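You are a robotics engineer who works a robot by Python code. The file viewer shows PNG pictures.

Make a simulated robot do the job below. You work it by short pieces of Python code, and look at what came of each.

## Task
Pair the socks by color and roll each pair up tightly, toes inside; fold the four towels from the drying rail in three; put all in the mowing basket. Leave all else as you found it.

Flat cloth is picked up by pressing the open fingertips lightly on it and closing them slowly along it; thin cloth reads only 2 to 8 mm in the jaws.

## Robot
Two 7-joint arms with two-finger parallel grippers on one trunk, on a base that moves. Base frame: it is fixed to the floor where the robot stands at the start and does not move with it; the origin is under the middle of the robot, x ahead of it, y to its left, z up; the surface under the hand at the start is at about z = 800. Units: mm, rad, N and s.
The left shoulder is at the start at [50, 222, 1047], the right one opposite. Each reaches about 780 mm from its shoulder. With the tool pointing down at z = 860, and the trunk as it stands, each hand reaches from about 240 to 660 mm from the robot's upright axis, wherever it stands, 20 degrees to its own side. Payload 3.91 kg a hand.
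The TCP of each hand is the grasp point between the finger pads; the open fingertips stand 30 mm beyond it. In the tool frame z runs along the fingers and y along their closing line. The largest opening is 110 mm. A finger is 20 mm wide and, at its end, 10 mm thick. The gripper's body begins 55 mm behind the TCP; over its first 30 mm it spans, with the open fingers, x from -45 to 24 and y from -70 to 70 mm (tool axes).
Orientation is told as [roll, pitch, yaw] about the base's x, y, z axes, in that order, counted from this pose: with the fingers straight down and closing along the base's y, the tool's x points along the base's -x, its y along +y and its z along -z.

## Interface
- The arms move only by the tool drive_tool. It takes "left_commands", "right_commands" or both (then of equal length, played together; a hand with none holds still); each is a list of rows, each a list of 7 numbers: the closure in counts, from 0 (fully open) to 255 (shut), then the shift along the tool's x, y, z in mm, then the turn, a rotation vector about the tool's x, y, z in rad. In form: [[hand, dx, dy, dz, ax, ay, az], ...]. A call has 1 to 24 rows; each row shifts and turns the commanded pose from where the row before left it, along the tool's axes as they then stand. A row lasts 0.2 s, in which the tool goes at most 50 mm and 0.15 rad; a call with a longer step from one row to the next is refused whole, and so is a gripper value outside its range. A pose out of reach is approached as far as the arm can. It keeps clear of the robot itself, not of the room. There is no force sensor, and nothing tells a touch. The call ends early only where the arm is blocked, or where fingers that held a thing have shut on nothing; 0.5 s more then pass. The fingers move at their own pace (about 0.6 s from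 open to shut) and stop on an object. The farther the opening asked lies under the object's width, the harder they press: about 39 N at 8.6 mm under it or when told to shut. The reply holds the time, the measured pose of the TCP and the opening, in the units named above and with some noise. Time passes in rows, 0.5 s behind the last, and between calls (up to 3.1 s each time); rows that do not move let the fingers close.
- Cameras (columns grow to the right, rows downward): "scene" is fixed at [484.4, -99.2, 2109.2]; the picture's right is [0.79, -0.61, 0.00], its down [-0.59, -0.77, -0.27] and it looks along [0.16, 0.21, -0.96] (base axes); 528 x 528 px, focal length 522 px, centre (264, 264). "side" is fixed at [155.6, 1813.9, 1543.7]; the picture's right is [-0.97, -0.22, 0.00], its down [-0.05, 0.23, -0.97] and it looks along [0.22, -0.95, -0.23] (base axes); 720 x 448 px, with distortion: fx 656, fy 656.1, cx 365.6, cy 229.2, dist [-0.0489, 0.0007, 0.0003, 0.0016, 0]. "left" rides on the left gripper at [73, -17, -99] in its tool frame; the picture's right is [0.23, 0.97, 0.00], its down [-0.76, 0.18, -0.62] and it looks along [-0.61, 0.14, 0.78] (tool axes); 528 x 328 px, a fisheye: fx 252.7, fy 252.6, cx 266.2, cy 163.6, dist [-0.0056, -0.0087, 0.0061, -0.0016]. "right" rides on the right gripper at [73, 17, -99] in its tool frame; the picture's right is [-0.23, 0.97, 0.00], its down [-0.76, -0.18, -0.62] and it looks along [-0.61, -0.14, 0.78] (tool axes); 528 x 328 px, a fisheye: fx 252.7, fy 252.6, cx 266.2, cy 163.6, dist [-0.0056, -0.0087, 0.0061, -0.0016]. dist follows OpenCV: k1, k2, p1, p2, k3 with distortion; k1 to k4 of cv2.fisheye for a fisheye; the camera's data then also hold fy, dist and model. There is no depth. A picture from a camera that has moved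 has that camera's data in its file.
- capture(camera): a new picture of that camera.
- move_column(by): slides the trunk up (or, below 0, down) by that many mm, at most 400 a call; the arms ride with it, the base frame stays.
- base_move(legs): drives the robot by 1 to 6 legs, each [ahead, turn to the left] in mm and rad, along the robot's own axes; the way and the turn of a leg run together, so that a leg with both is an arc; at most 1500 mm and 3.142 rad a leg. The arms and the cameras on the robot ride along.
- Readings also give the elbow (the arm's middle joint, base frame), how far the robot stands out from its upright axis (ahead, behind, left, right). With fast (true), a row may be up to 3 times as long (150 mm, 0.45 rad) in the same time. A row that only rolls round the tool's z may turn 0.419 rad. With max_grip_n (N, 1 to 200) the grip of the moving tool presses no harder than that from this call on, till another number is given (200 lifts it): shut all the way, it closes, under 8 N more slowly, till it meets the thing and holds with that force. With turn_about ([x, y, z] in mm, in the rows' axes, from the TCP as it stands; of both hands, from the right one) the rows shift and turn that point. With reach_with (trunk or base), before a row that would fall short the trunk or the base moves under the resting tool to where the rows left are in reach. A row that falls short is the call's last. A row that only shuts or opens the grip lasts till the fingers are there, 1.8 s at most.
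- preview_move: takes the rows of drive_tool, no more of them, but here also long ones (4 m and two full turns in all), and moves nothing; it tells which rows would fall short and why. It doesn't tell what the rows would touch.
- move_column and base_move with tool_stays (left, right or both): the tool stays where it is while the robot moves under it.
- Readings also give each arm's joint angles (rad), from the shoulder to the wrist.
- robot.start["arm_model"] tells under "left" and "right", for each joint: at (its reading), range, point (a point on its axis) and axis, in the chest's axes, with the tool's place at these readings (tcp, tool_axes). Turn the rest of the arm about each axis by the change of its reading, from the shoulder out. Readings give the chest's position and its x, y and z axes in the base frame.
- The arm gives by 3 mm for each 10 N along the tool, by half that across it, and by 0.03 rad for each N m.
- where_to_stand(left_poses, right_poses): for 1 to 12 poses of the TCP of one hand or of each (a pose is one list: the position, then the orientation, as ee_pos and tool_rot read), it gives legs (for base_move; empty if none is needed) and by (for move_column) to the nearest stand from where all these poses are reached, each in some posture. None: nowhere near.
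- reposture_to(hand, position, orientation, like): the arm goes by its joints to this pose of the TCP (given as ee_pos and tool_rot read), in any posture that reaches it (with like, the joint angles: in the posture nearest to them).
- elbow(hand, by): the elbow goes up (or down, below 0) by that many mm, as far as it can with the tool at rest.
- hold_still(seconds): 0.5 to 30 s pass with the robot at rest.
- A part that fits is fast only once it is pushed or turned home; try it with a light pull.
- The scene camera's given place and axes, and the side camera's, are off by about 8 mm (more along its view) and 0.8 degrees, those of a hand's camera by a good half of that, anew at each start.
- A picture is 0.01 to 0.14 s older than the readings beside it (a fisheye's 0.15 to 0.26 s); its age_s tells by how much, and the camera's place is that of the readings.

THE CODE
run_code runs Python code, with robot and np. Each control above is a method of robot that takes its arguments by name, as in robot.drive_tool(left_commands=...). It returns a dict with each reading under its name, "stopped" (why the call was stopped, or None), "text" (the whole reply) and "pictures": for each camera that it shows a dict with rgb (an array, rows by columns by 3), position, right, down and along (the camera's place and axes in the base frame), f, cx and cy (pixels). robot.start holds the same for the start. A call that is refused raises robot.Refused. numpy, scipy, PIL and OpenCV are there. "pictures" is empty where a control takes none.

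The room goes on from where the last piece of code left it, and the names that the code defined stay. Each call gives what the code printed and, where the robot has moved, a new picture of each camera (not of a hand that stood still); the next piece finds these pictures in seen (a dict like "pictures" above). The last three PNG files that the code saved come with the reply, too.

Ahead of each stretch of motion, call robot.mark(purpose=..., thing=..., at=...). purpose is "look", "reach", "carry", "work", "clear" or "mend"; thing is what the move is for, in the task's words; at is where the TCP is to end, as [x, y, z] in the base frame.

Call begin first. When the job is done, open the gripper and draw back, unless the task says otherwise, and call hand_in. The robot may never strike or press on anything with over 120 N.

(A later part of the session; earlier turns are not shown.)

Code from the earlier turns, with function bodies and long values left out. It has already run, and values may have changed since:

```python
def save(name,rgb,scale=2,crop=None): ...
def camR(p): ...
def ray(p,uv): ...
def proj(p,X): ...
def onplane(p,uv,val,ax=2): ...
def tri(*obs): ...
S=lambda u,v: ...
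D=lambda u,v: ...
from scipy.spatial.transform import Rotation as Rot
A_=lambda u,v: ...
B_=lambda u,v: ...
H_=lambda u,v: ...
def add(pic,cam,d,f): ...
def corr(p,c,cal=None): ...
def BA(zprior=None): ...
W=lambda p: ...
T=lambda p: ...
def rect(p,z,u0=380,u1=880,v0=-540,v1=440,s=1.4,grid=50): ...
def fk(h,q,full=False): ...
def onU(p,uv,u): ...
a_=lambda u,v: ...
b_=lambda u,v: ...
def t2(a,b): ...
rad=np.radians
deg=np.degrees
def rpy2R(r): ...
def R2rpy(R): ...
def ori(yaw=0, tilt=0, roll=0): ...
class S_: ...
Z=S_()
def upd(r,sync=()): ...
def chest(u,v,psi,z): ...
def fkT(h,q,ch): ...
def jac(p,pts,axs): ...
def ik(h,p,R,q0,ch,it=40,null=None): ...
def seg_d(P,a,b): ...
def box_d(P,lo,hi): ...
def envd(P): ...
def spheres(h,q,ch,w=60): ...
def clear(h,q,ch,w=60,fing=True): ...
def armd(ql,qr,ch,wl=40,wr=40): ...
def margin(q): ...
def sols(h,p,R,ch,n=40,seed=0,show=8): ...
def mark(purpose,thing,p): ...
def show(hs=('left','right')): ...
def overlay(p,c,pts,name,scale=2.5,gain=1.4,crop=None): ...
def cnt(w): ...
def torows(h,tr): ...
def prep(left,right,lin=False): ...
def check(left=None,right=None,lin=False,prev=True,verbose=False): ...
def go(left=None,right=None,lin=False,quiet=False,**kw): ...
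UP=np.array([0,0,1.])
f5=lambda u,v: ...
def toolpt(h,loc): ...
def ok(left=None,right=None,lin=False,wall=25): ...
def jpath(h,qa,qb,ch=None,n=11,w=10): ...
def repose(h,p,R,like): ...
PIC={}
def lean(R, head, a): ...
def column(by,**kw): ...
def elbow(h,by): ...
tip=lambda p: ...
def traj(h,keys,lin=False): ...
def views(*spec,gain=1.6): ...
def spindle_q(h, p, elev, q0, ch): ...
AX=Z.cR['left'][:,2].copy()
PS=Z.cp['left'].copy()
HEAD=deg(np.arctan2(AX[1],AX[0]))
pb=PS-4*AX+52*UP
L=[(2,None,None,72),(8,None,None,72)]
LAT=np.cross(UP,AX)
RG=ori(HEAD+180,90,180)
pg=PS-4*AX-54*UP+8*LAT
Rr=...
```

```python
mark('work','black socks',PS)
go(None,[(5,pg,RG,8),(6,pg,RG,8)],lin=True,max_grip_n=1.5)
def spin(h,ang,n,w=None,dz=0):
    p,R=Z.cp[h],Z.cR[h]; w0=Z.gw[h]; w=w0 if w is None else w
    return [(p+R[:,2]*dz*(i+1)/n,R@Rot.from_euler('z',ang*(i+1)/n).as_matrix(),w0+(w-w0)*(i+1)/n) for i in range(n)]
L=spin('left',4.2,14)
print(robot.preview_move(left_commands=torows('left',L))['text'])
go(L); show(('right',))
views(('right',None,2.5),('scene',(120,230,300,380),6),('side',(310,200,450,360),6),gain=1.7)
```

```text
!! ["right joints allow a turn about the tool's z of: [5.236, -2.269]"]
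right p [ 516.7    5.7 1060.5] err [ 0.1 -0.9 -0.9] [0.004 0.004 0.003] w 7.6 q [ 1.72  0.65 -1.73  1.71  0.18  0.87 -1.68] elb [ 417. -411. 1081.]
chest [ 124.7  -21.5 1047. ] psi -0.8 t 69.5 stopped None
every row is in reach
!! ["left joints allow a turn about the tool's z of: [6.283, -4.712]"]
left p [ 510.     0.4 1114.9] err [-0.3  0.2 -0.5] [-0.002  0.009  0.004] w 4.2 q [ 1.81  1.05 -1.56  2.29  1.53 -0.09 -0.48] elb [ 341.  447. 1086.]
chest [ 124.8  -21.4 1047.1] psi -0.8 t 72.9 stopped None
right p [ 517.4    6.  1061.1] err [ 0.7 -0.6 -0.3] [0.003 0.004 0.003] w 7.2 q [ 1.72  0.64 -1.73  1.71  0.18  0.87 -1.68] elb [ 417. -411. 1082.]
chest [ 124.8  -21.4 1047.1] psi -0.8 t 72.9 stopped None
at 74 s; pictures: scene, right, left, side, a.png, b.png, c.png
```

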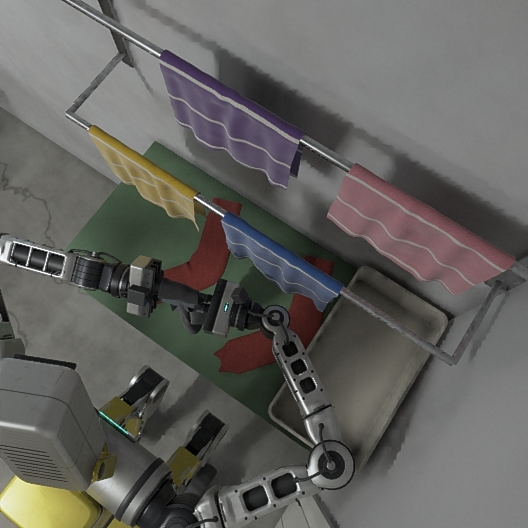

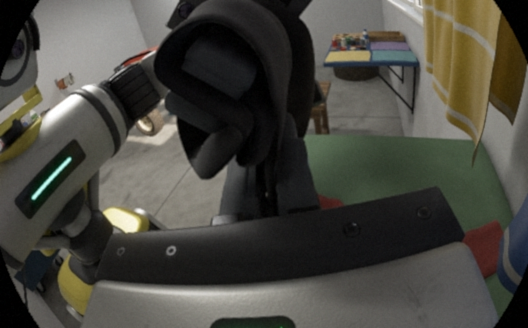

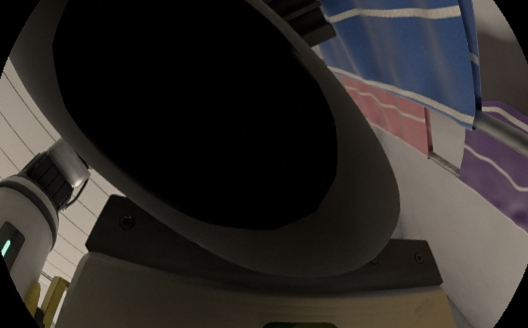

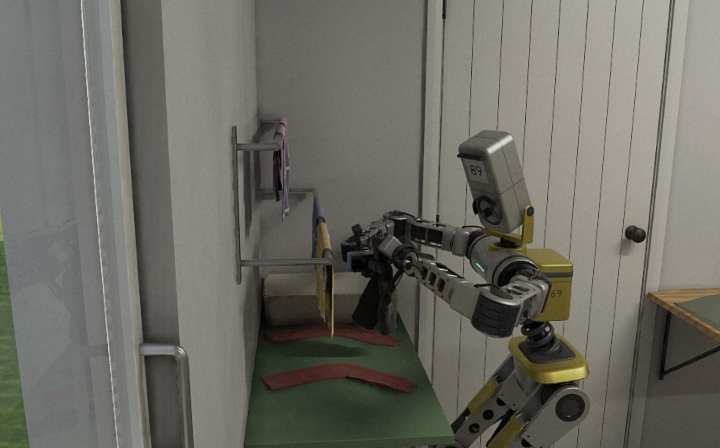

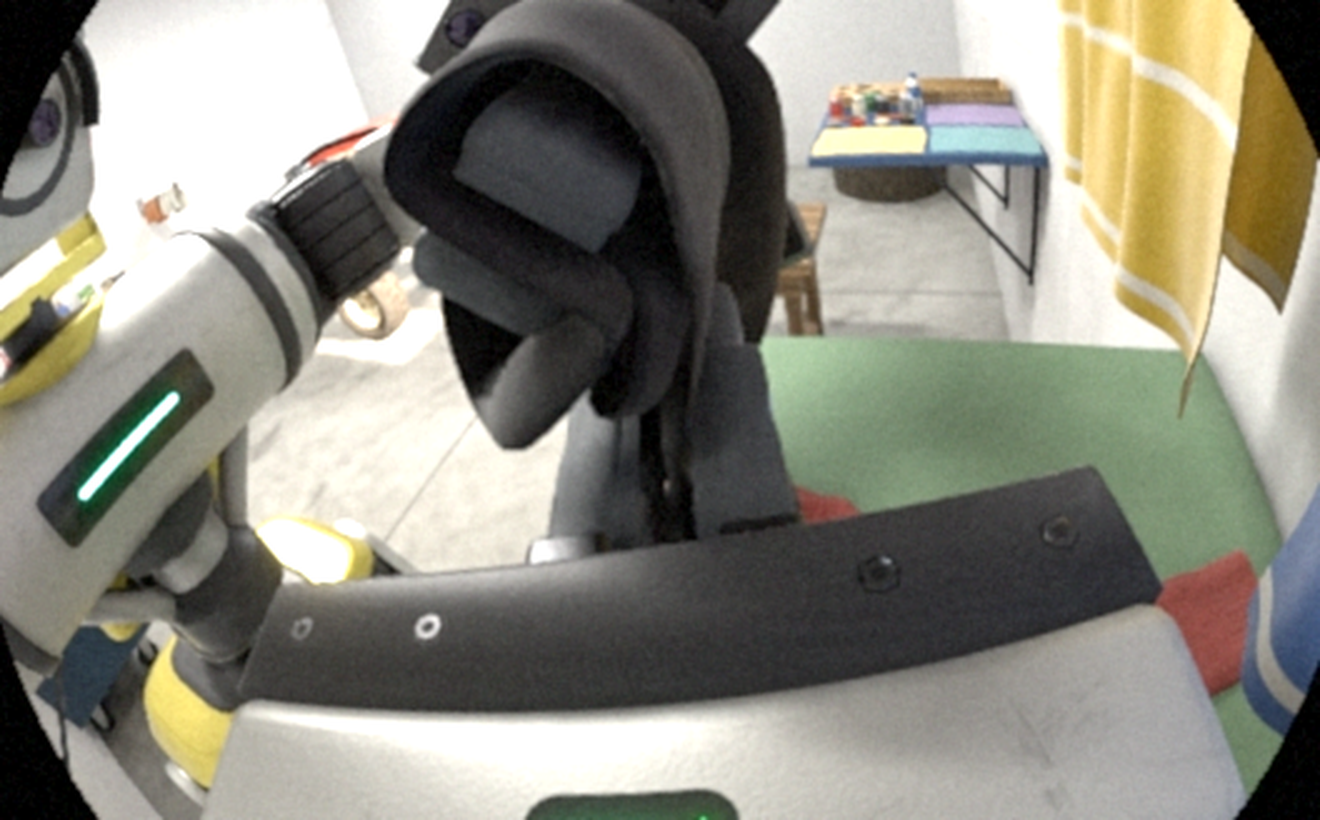

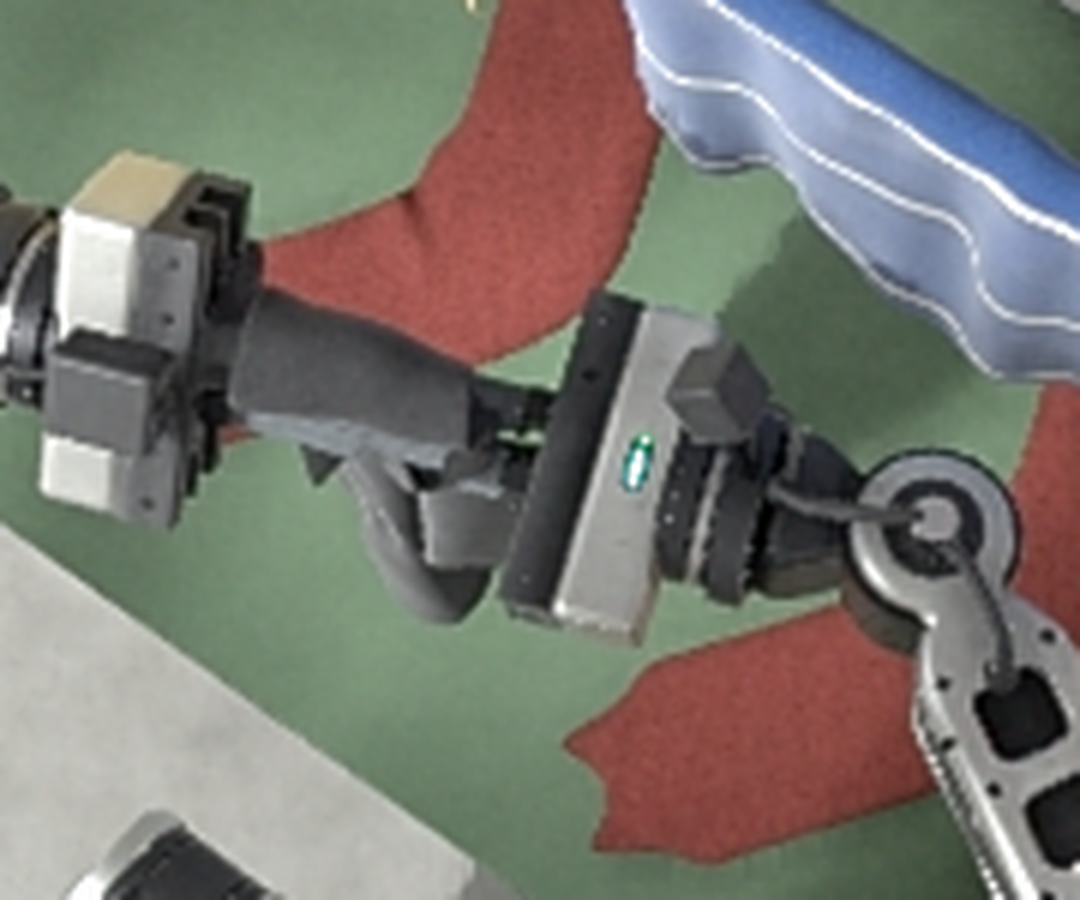

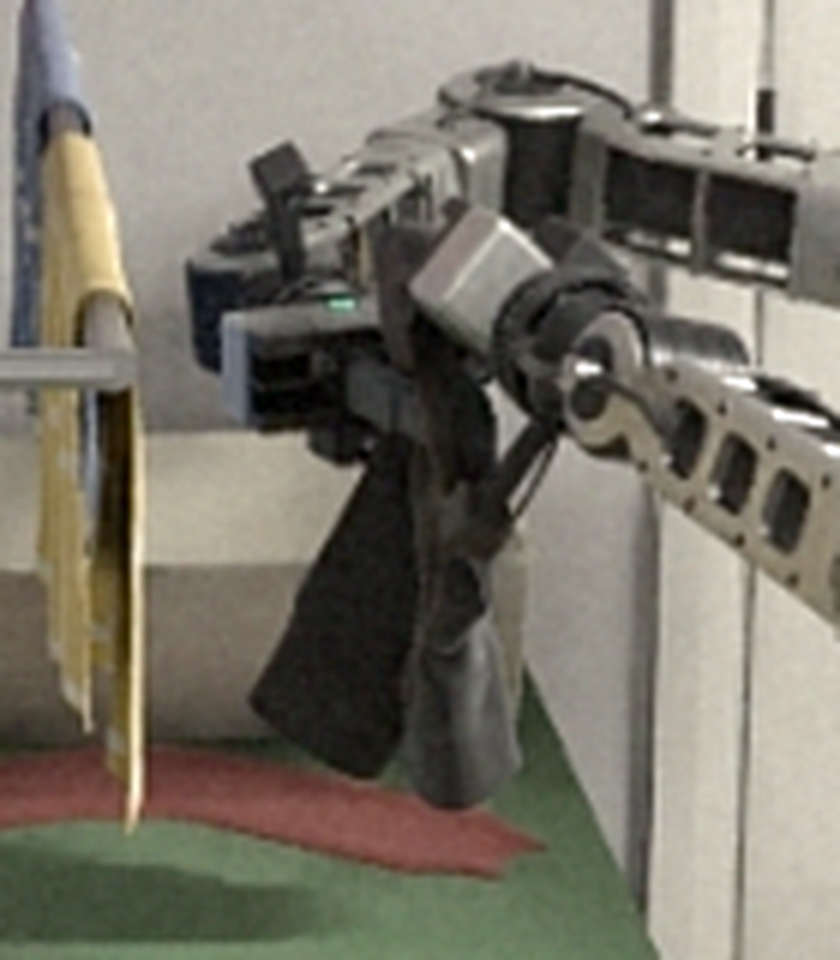

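```python
L=spin('left',2.4,8)
print(robot.preview_move(left_commands=torows('left',spin('left',6.7,22)))['text'])
go(L); show(('right',))
views(('right',None,2.5),('scene',(120,230,300,380),6),('side',(310,200,450,360),6),gain=1.7)
```

```text
every row is in reach
!! ["left joints allow a turn about the tool's z of: [4.538, -6.283]"]
left p [ 509.7   -0.1 1114.9] err [-0.7 -0.3 -0.5] [-0.004  0.001  0.005] w 4.2 q [ 1.97  1.04 -1.74  2.29  0.34 -0.01 -1.66] elb [ 336.  446. 1108.]
chest [ 124.8  -21.4 1047. ] psi -0.8 t 75.7 stopped None
right p [ 517.3    6.  1060.9] err [ 0.6 -0.5 -0.5] [0.003 0.004 0.001] w 7.2 q [ 1.72  0.64 -1.73  1.71  0.18  0.87 -1.68] elb [ 417. -411. 1082.]
chest [ 124.8  -21.4 1047. ] psi -0.8 t 75.7 stopped None
at 78 s; pictures: scene, left, side, a.png, b.png, c.png
```

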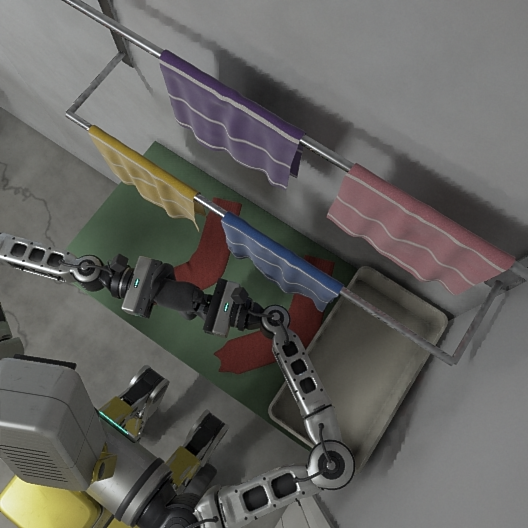

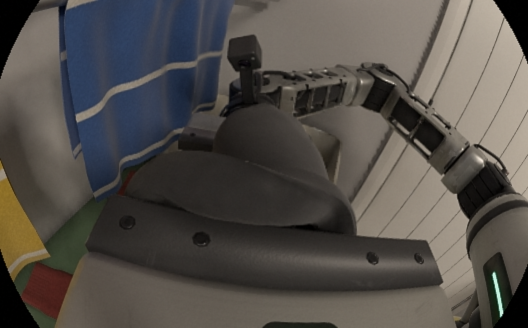

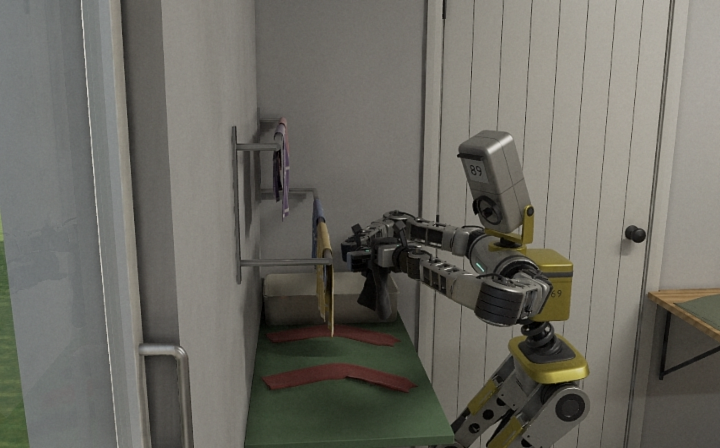

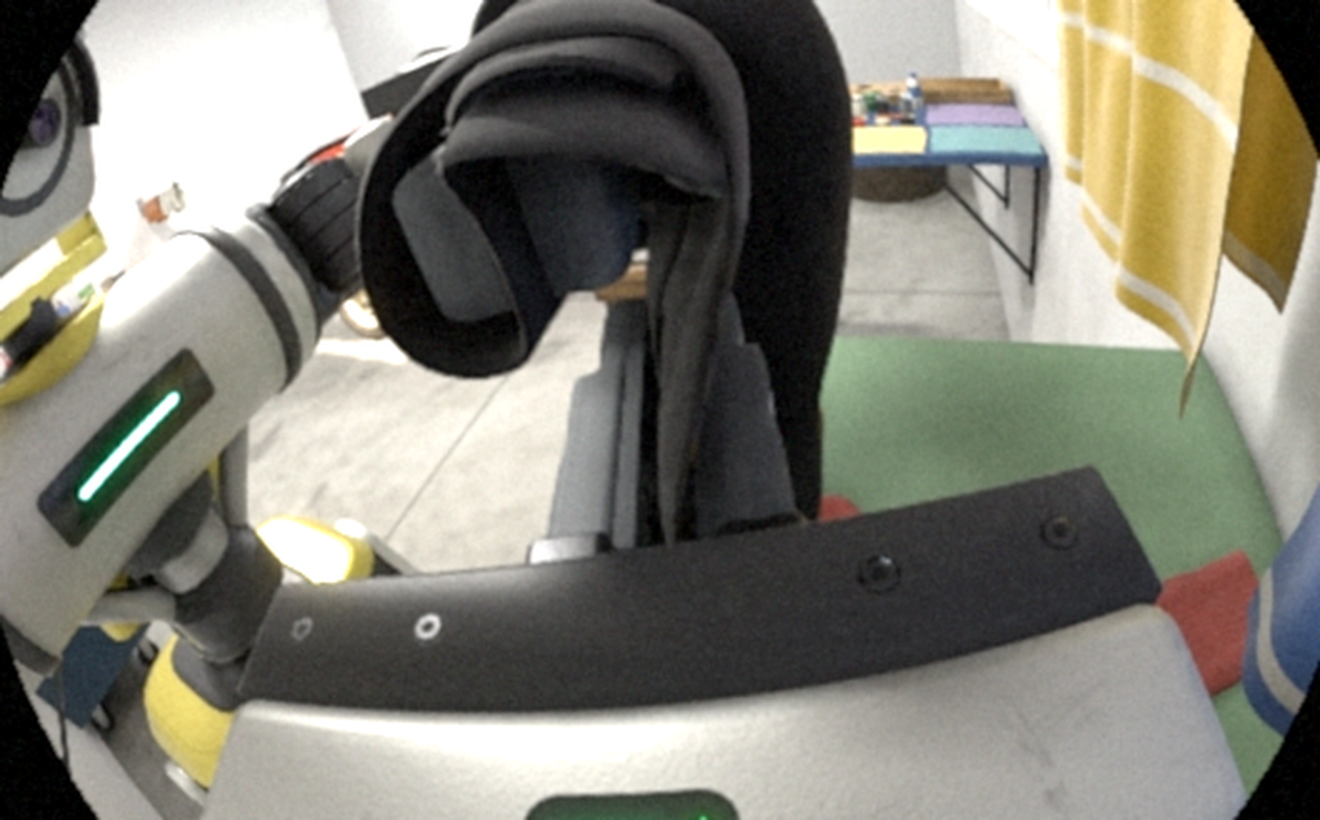

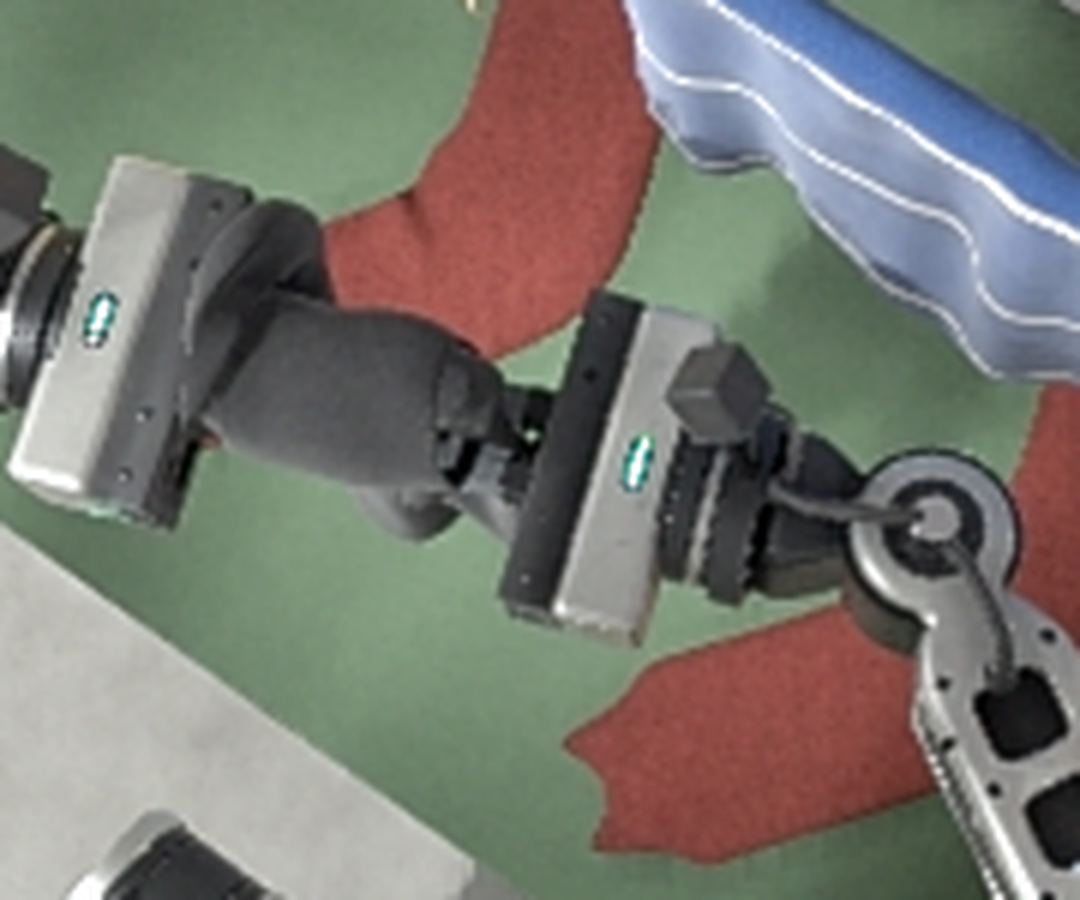

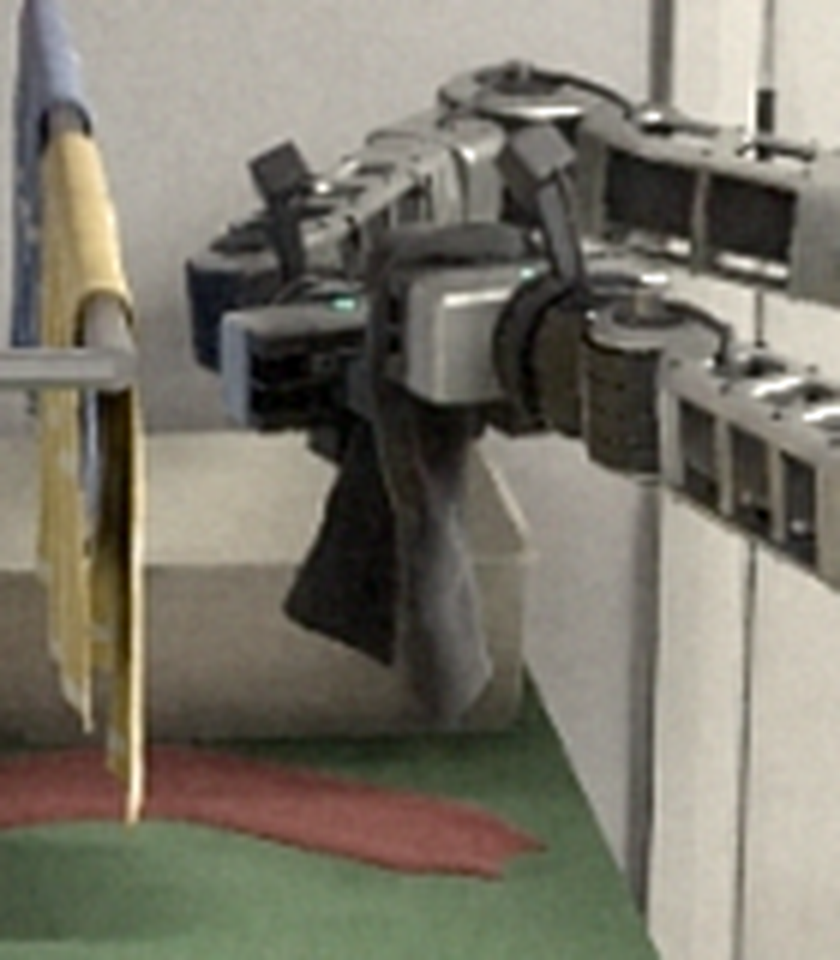

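```python
L=spin('left',4.35,14)
print(robot.preview_move(left_commands=torows('left',L))['text'])
go(L); show(('right',))
views(('right',None,2.5),('scene',(120,230,300,380),6),('side',(310,200,450,360),6),gain=1.7)
```

```text
every row is in reach
!! ["left joints allow a turn about the tool's z of: [0.175, -6.283]"]
left p [ 510.3    0.1 1115.8] err [-0.1 -0.1  0.4] [-0.003  0.004 -0.002] w 4.2 q [ 1.99  1.04 -1.76  2.28 -2.64 -0.01 -3.03] elb [ 335.  445. 1111.]
chest [ 124.9  -21.4 1046.8] psi -0.8 t 84.9 stopped None
right p [ 517.3    6.  1060.7] err [ 0.6 -0.5 -0.7] [0.002 0.003 0.001] w 7.2 q [ 1.72  0.65 -1.73  1.71  0.18  0.87 -1.68] elb [ 417. -411. 1082.]
chest [ 124.9  -21.4 1046.8] psi -0.8 t 84.9 stopped None
at 87 s; pictures: scene, left, side, a.png, b.png, c.png
```

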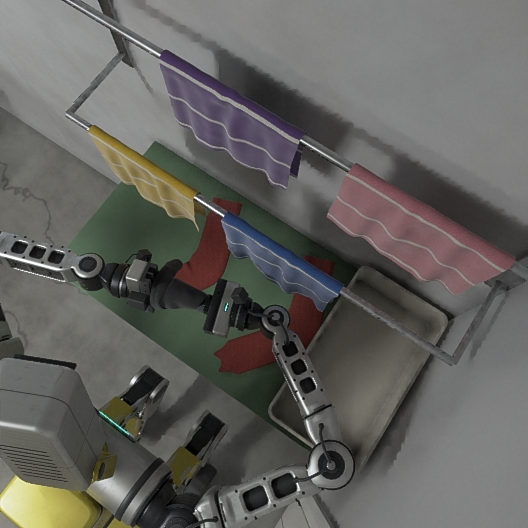

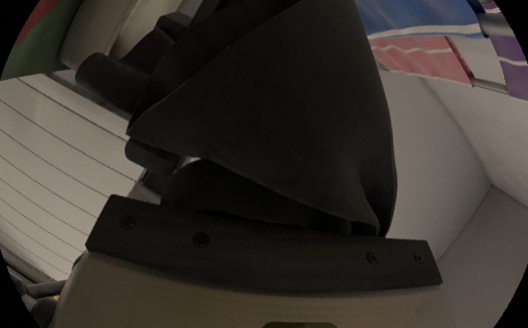

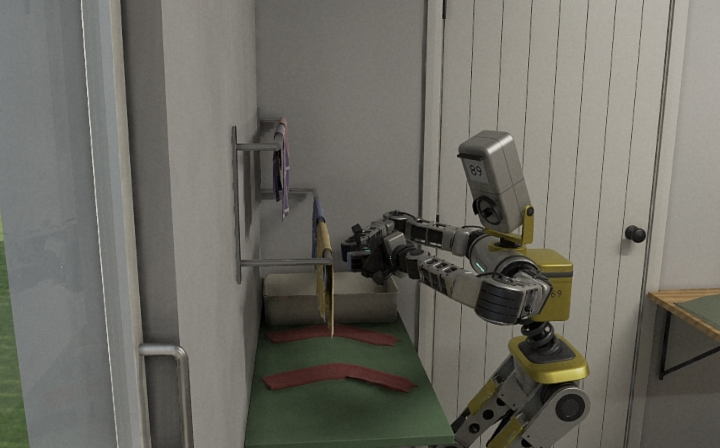

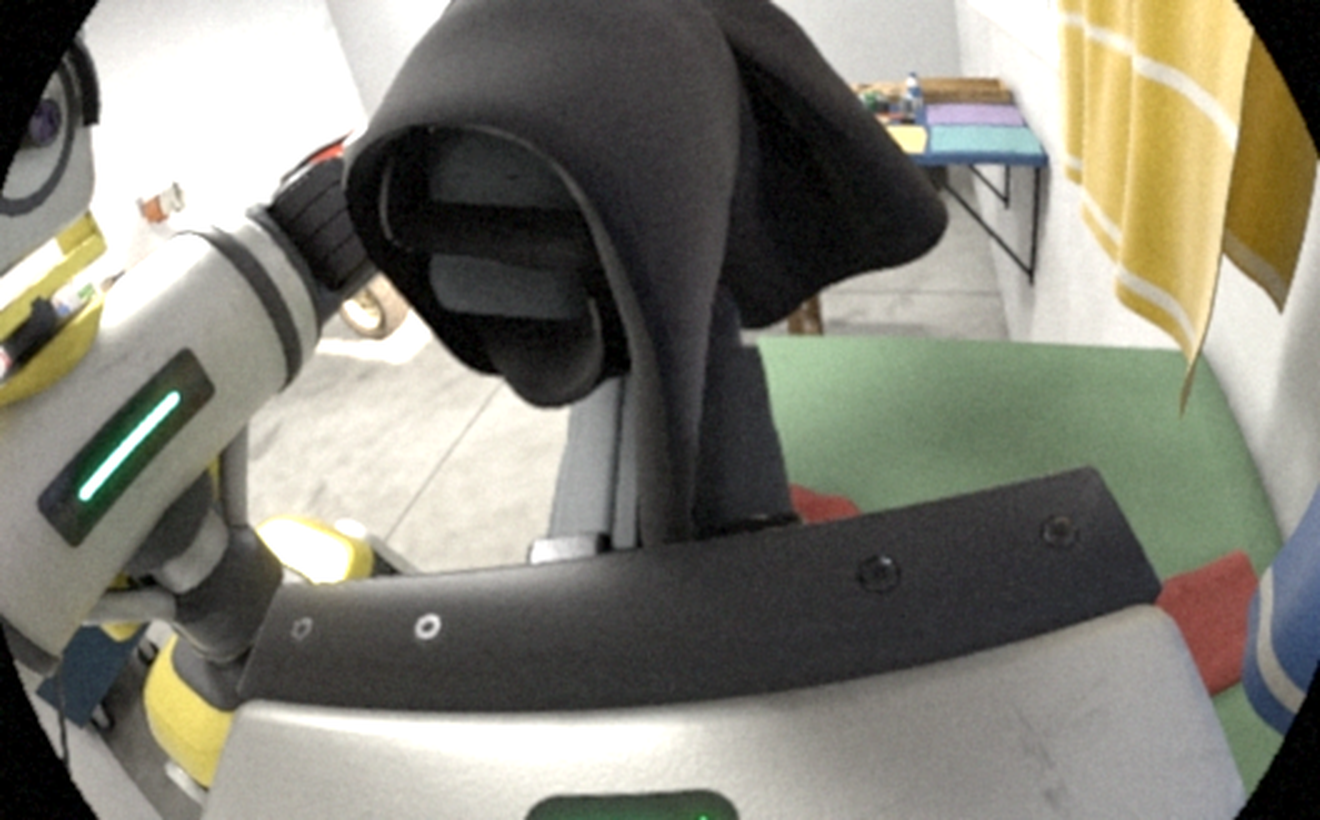

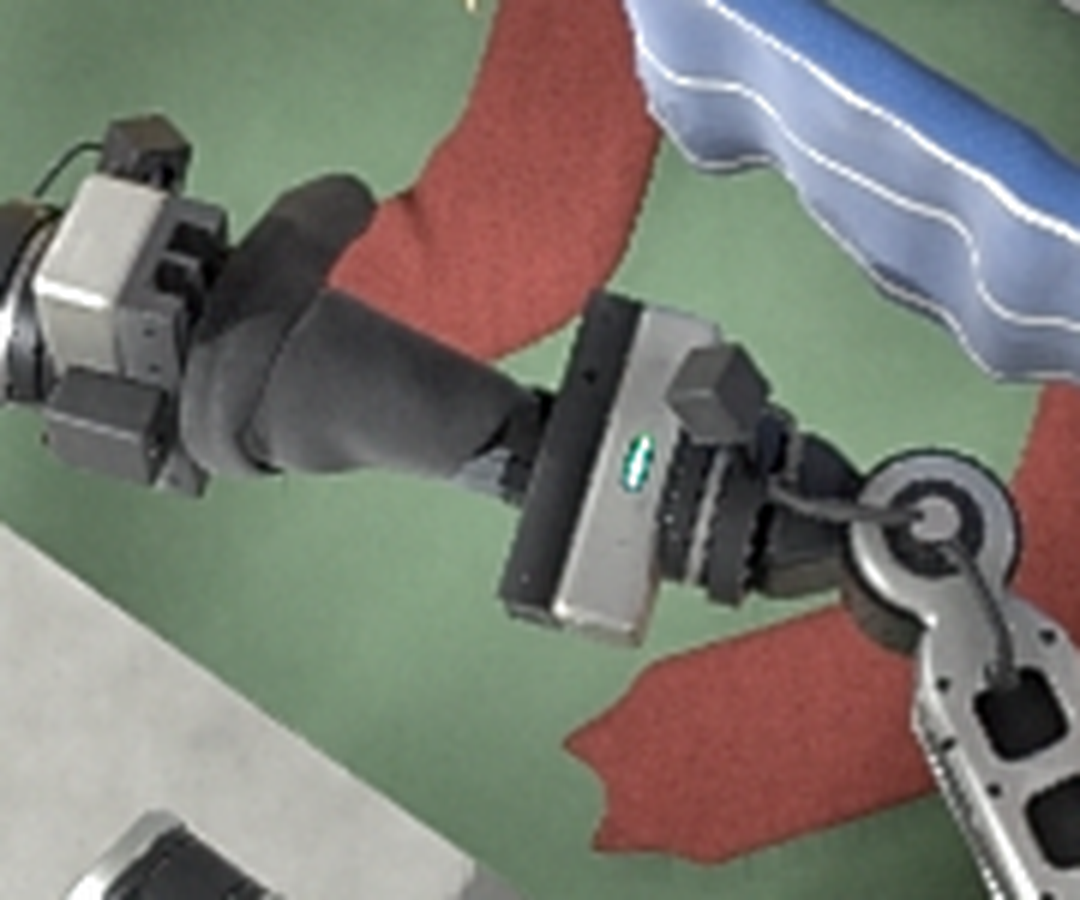

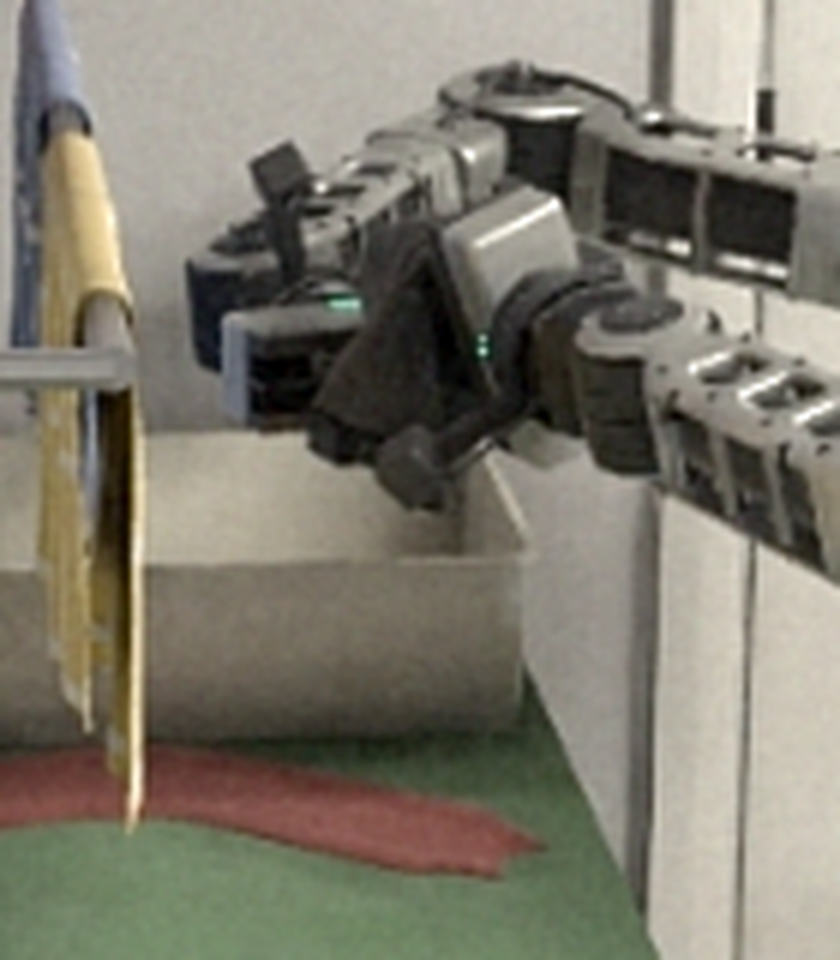

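```python
views(('left',None,2.5),('side',(335,225,415,295),12),gain=2.6)
pl=corr(PIC['left'],'left'); print(T(pl['position'])-PS, T(pl['down']),T(pl['right']))
def axc(X): d=np.array(X)-PS; return np.round([d@AX-30,d@LAT,d@UP])
prr=corr(PIC['right'],'right'); scn=corr(PIC['scene'],'scene')
X,e=tri((prr,H_(945,220)),(scn,(355/6+120,185/6+230))); print('flare',axc(T(X)),e)
for uv in((129,133),(183,165),(397,180),(385,232)):
    d=T(ray(pl,uv)[0]); o=T(pl['position']); print(uv,[axc(o+d*s) for s in(50,70,90,120)])
```

```text
[ 30.43819895 116.64443777 -46.5268915 ] [-0.81999405  0.3745889   0.43278136] [0.52156778 0.17742822 0.83464278]
flare [-69.  79. -43.] [1.0, 1.0]
(129, 133) [array([-94.,  34., -56.]), array([-79.,  21., -60.]), array([-64.,   8., -64.]), array([-42., -11., -70.])]
(183, 165) [array([-93.,  33., -44.]), array([-79.,  20., -43.]), array([-64.,   6., -42.]), array([-42., -14., -40.])]
(397, 180) [array([-98.,  56., -10.]), array([-85.,  52.,   5.]), array([-73.,  47.,  20.]), array([-53.,  41.,  42.])]
(385, 232) [array([-105.,   48.,   -8.]), array([-95.,  41.,   8.]), array([-84.,  34.,  23.]), array([-69.,  23.,  47.])]
at 91 s; pictures: a.png, b.png
```

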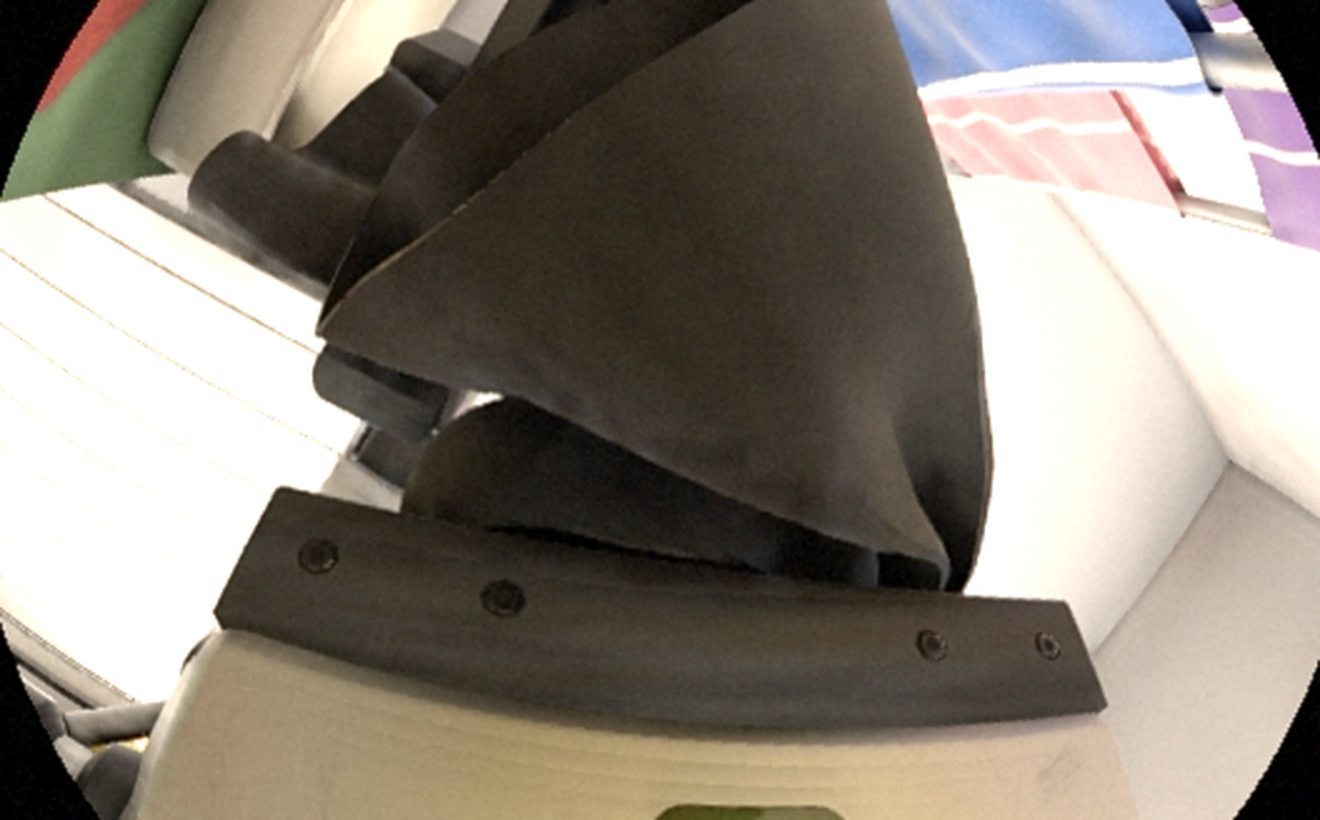

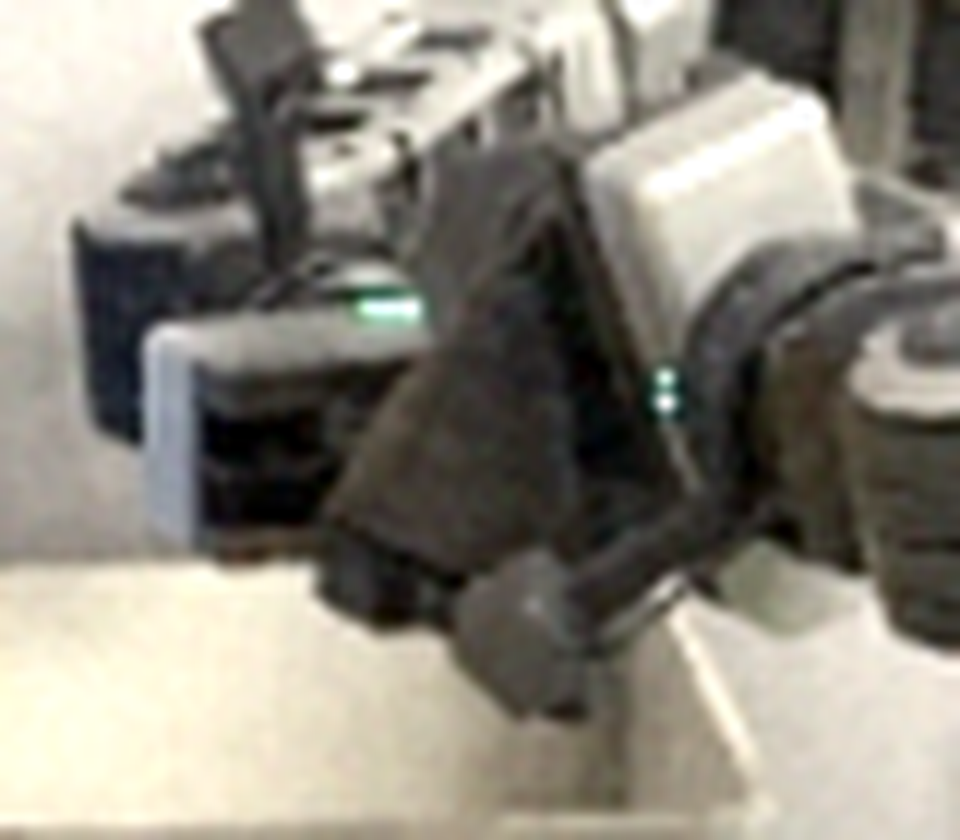

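```python
def Bpose(lat,up,tips,alpha):
    return PS+(tips+30+30)*AX+lat*LAT+up*UP, RG@Rot.from_euler('z',rad(alpha-90)).as_matrix()
print(Bpose(8,-54,-64,90)[0],pg, RG[:,1], (Bpose(0,0,0,180)[1][:,1]).round(2))
Rr=[(2,*Bpose(12,-54,-52,90),44),(5,*Bpose(16,-36,-33,70),100),(10,*Bpose(0,0,-36,30),110),(13,*Bpose(0,0,-72,30),110)]
ok(None,Rr,wall=18); mark('work','black socks',Rr[-1][1]); go(None,Rr)
views(('right',None,2.5),('scene',(120,230,300,380),6),('left',None,2),gain=1.9)
```

```text
[ 516.6520838     6.57206238 1061.40447009] [ 516.6520838     6.57206238 1061.40447009] [0.94531426 0.32616092 0.        ] [ 0. -0. -1.]
right n 13 step 16 mm 0.140 rad ikerr 0.1 marg 0.58 q [ 1.66  0.64 -1.46  1.73 -0.04  0.83 -2.41] elb [ 418. -410. 1071.] {'rwall': (19, 10), 'blue': (16, 5)}
arm-arm 14
every row is in reach
!! ["right joints allow a turn about the tool's z of: [6.109, -1.396]"]
right p [ 507.2   10.8 1114.8] err [ 0.7 -0.7 -0.6] [0.003 0.005 0.006] w 109.8 q [ 1.64  0.64 -1.45  1.73 -0.05  0.84 -2.41] elb [ 419. -410. 1069.]
chest [ 124.8  -21.4 1047.8] psi -0.8 t 98.1 stopped None
at 99 s; pictures: scene, right, side, a.png, b.png, c.png
```

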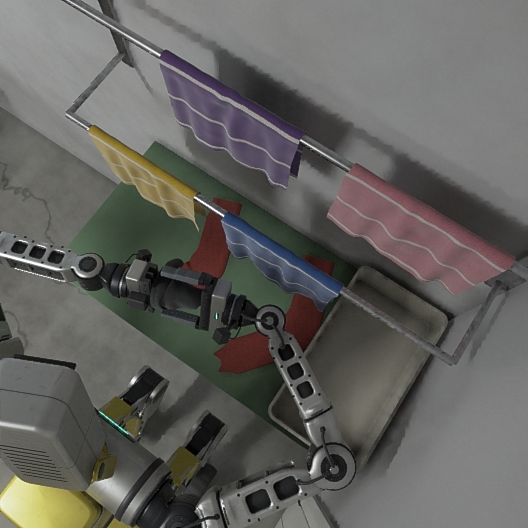

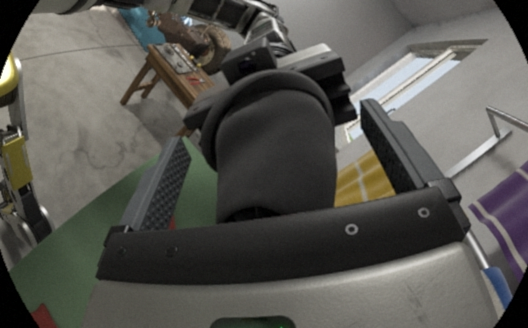

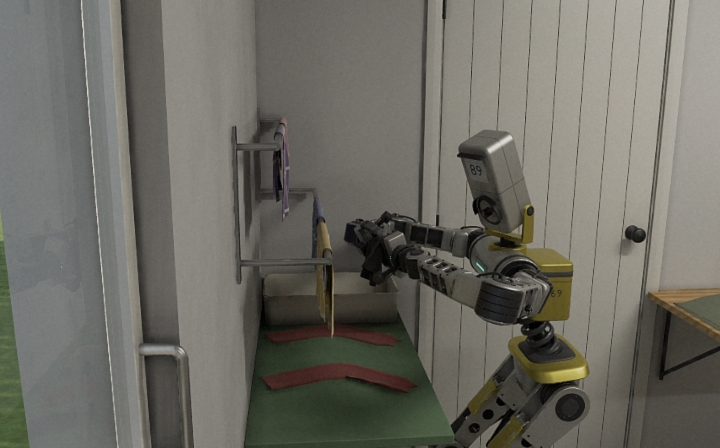

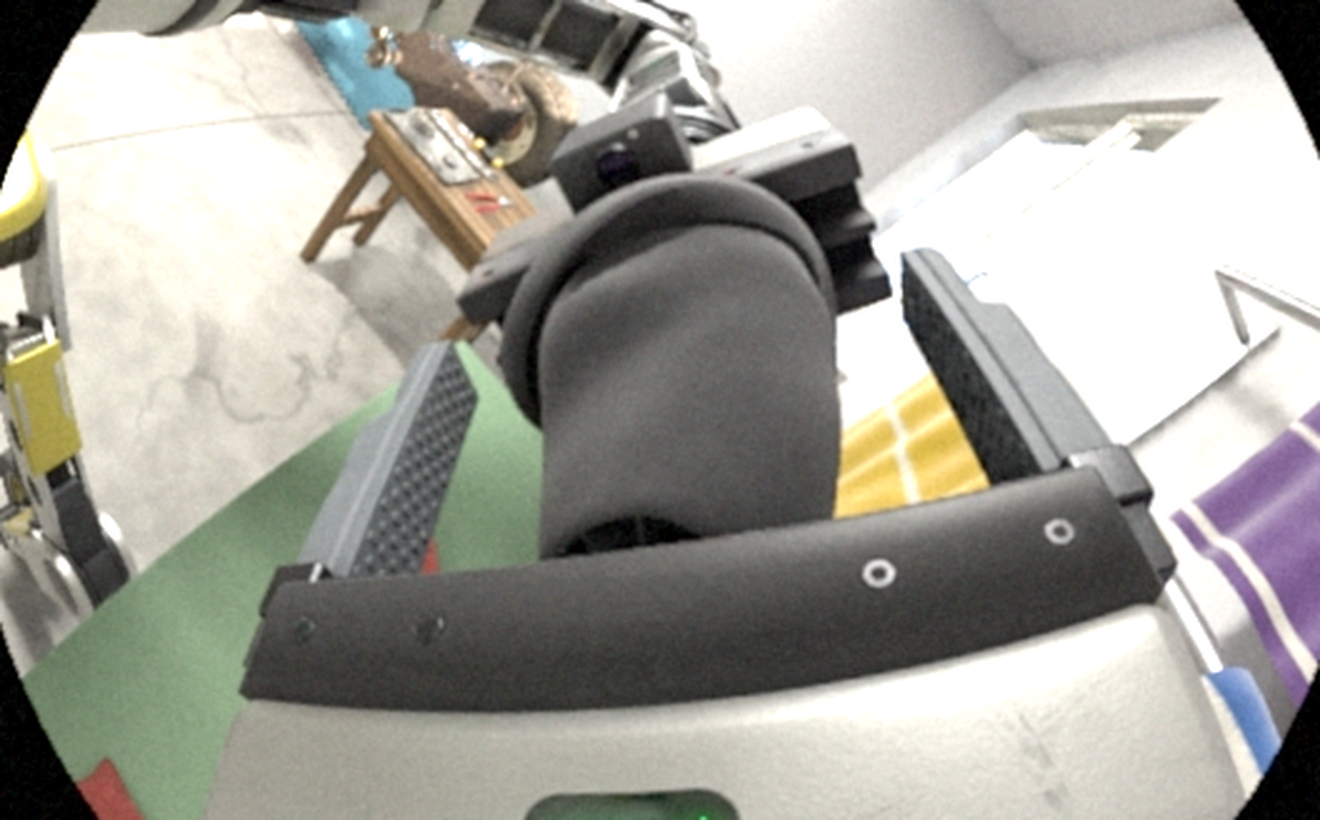

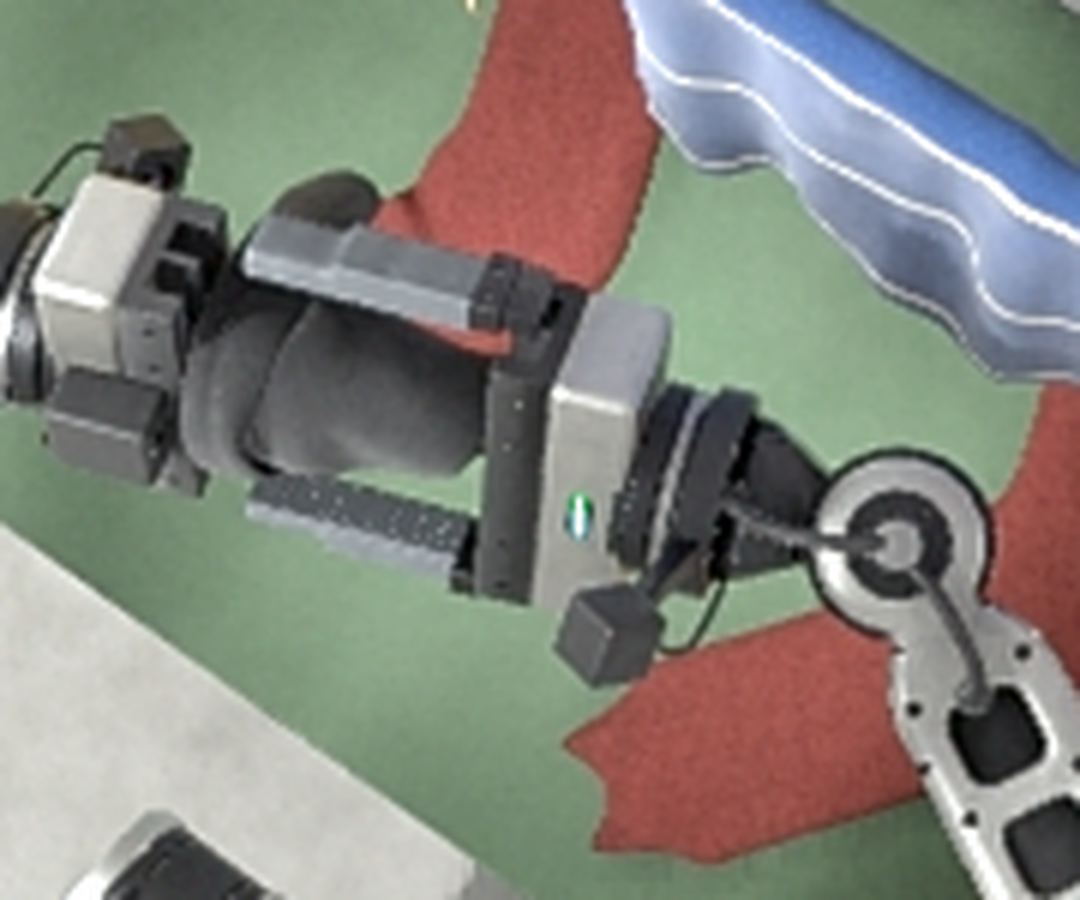

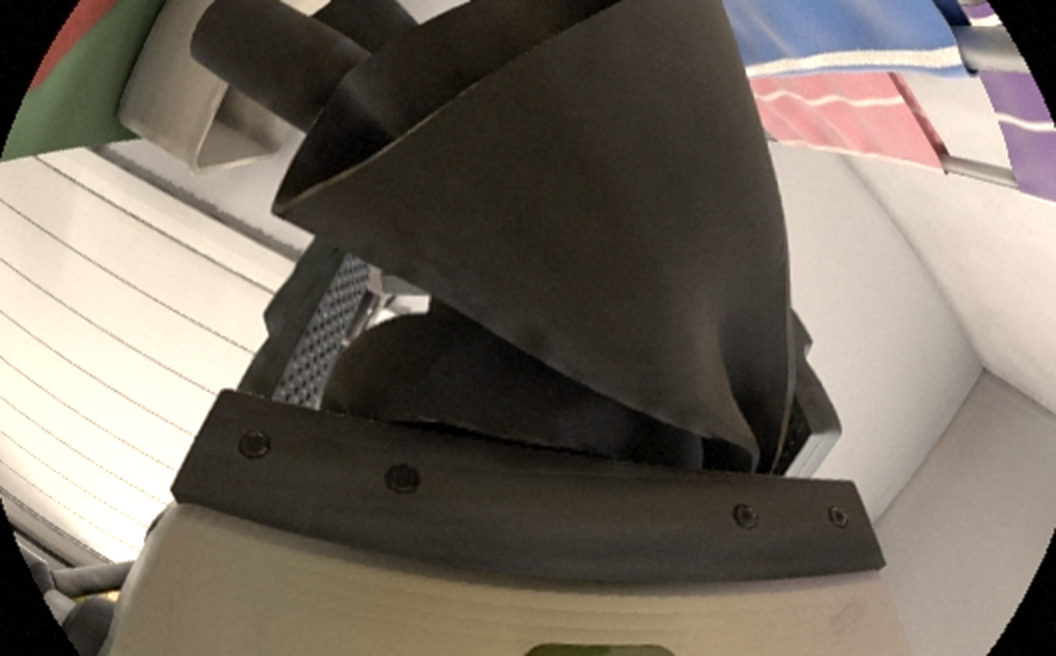

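```python
al=[45,60,75,90,105,120,135,150,165,180,195,210,225]; gp=np.interp(al,[30,60,110,170,225],[110,92,72,60,56])
Rr=[(*Bpose(0,0,-72,a),w) for a,w in zip(al,gp)]
ok(None,Rr,wall=10); mark('work','black socks',Rr[-1][0]); go(None,Rr)
views(('right',None,2.5),('scene',(120,230,300,380),6),('left',None,2),gain=1.9)
```

```text
right n 13 step 0 mm 0.262 rad ikerr 0.0 marg 0.33 q [ 2.23  0.5  -2.24  1.73  0.77  1.02  0.38] elb [ 389. -377. 1203.] {'blue': (19, 9)}
arm-arm 9
every row is in reach
!! ["right joints allow a turn about the tool's z of: [2.793, -4.712]"]
right p [ 507.6   10.8 1114.7] err [ 1.1 -0.7 -0.7] [ 0.005  0.006 -0.001] w 59.7 q [ 2.19  0.53 -2.18  1.73  0.72  0.99  0.41] elb [ 392. -383. 1192.]
chest [ 124.8  -21.5 1047.2] psi -0.8 t 102.3 stopped None
at 103 s; pictures: scene, right, side, a.png, b.png, c.png
```

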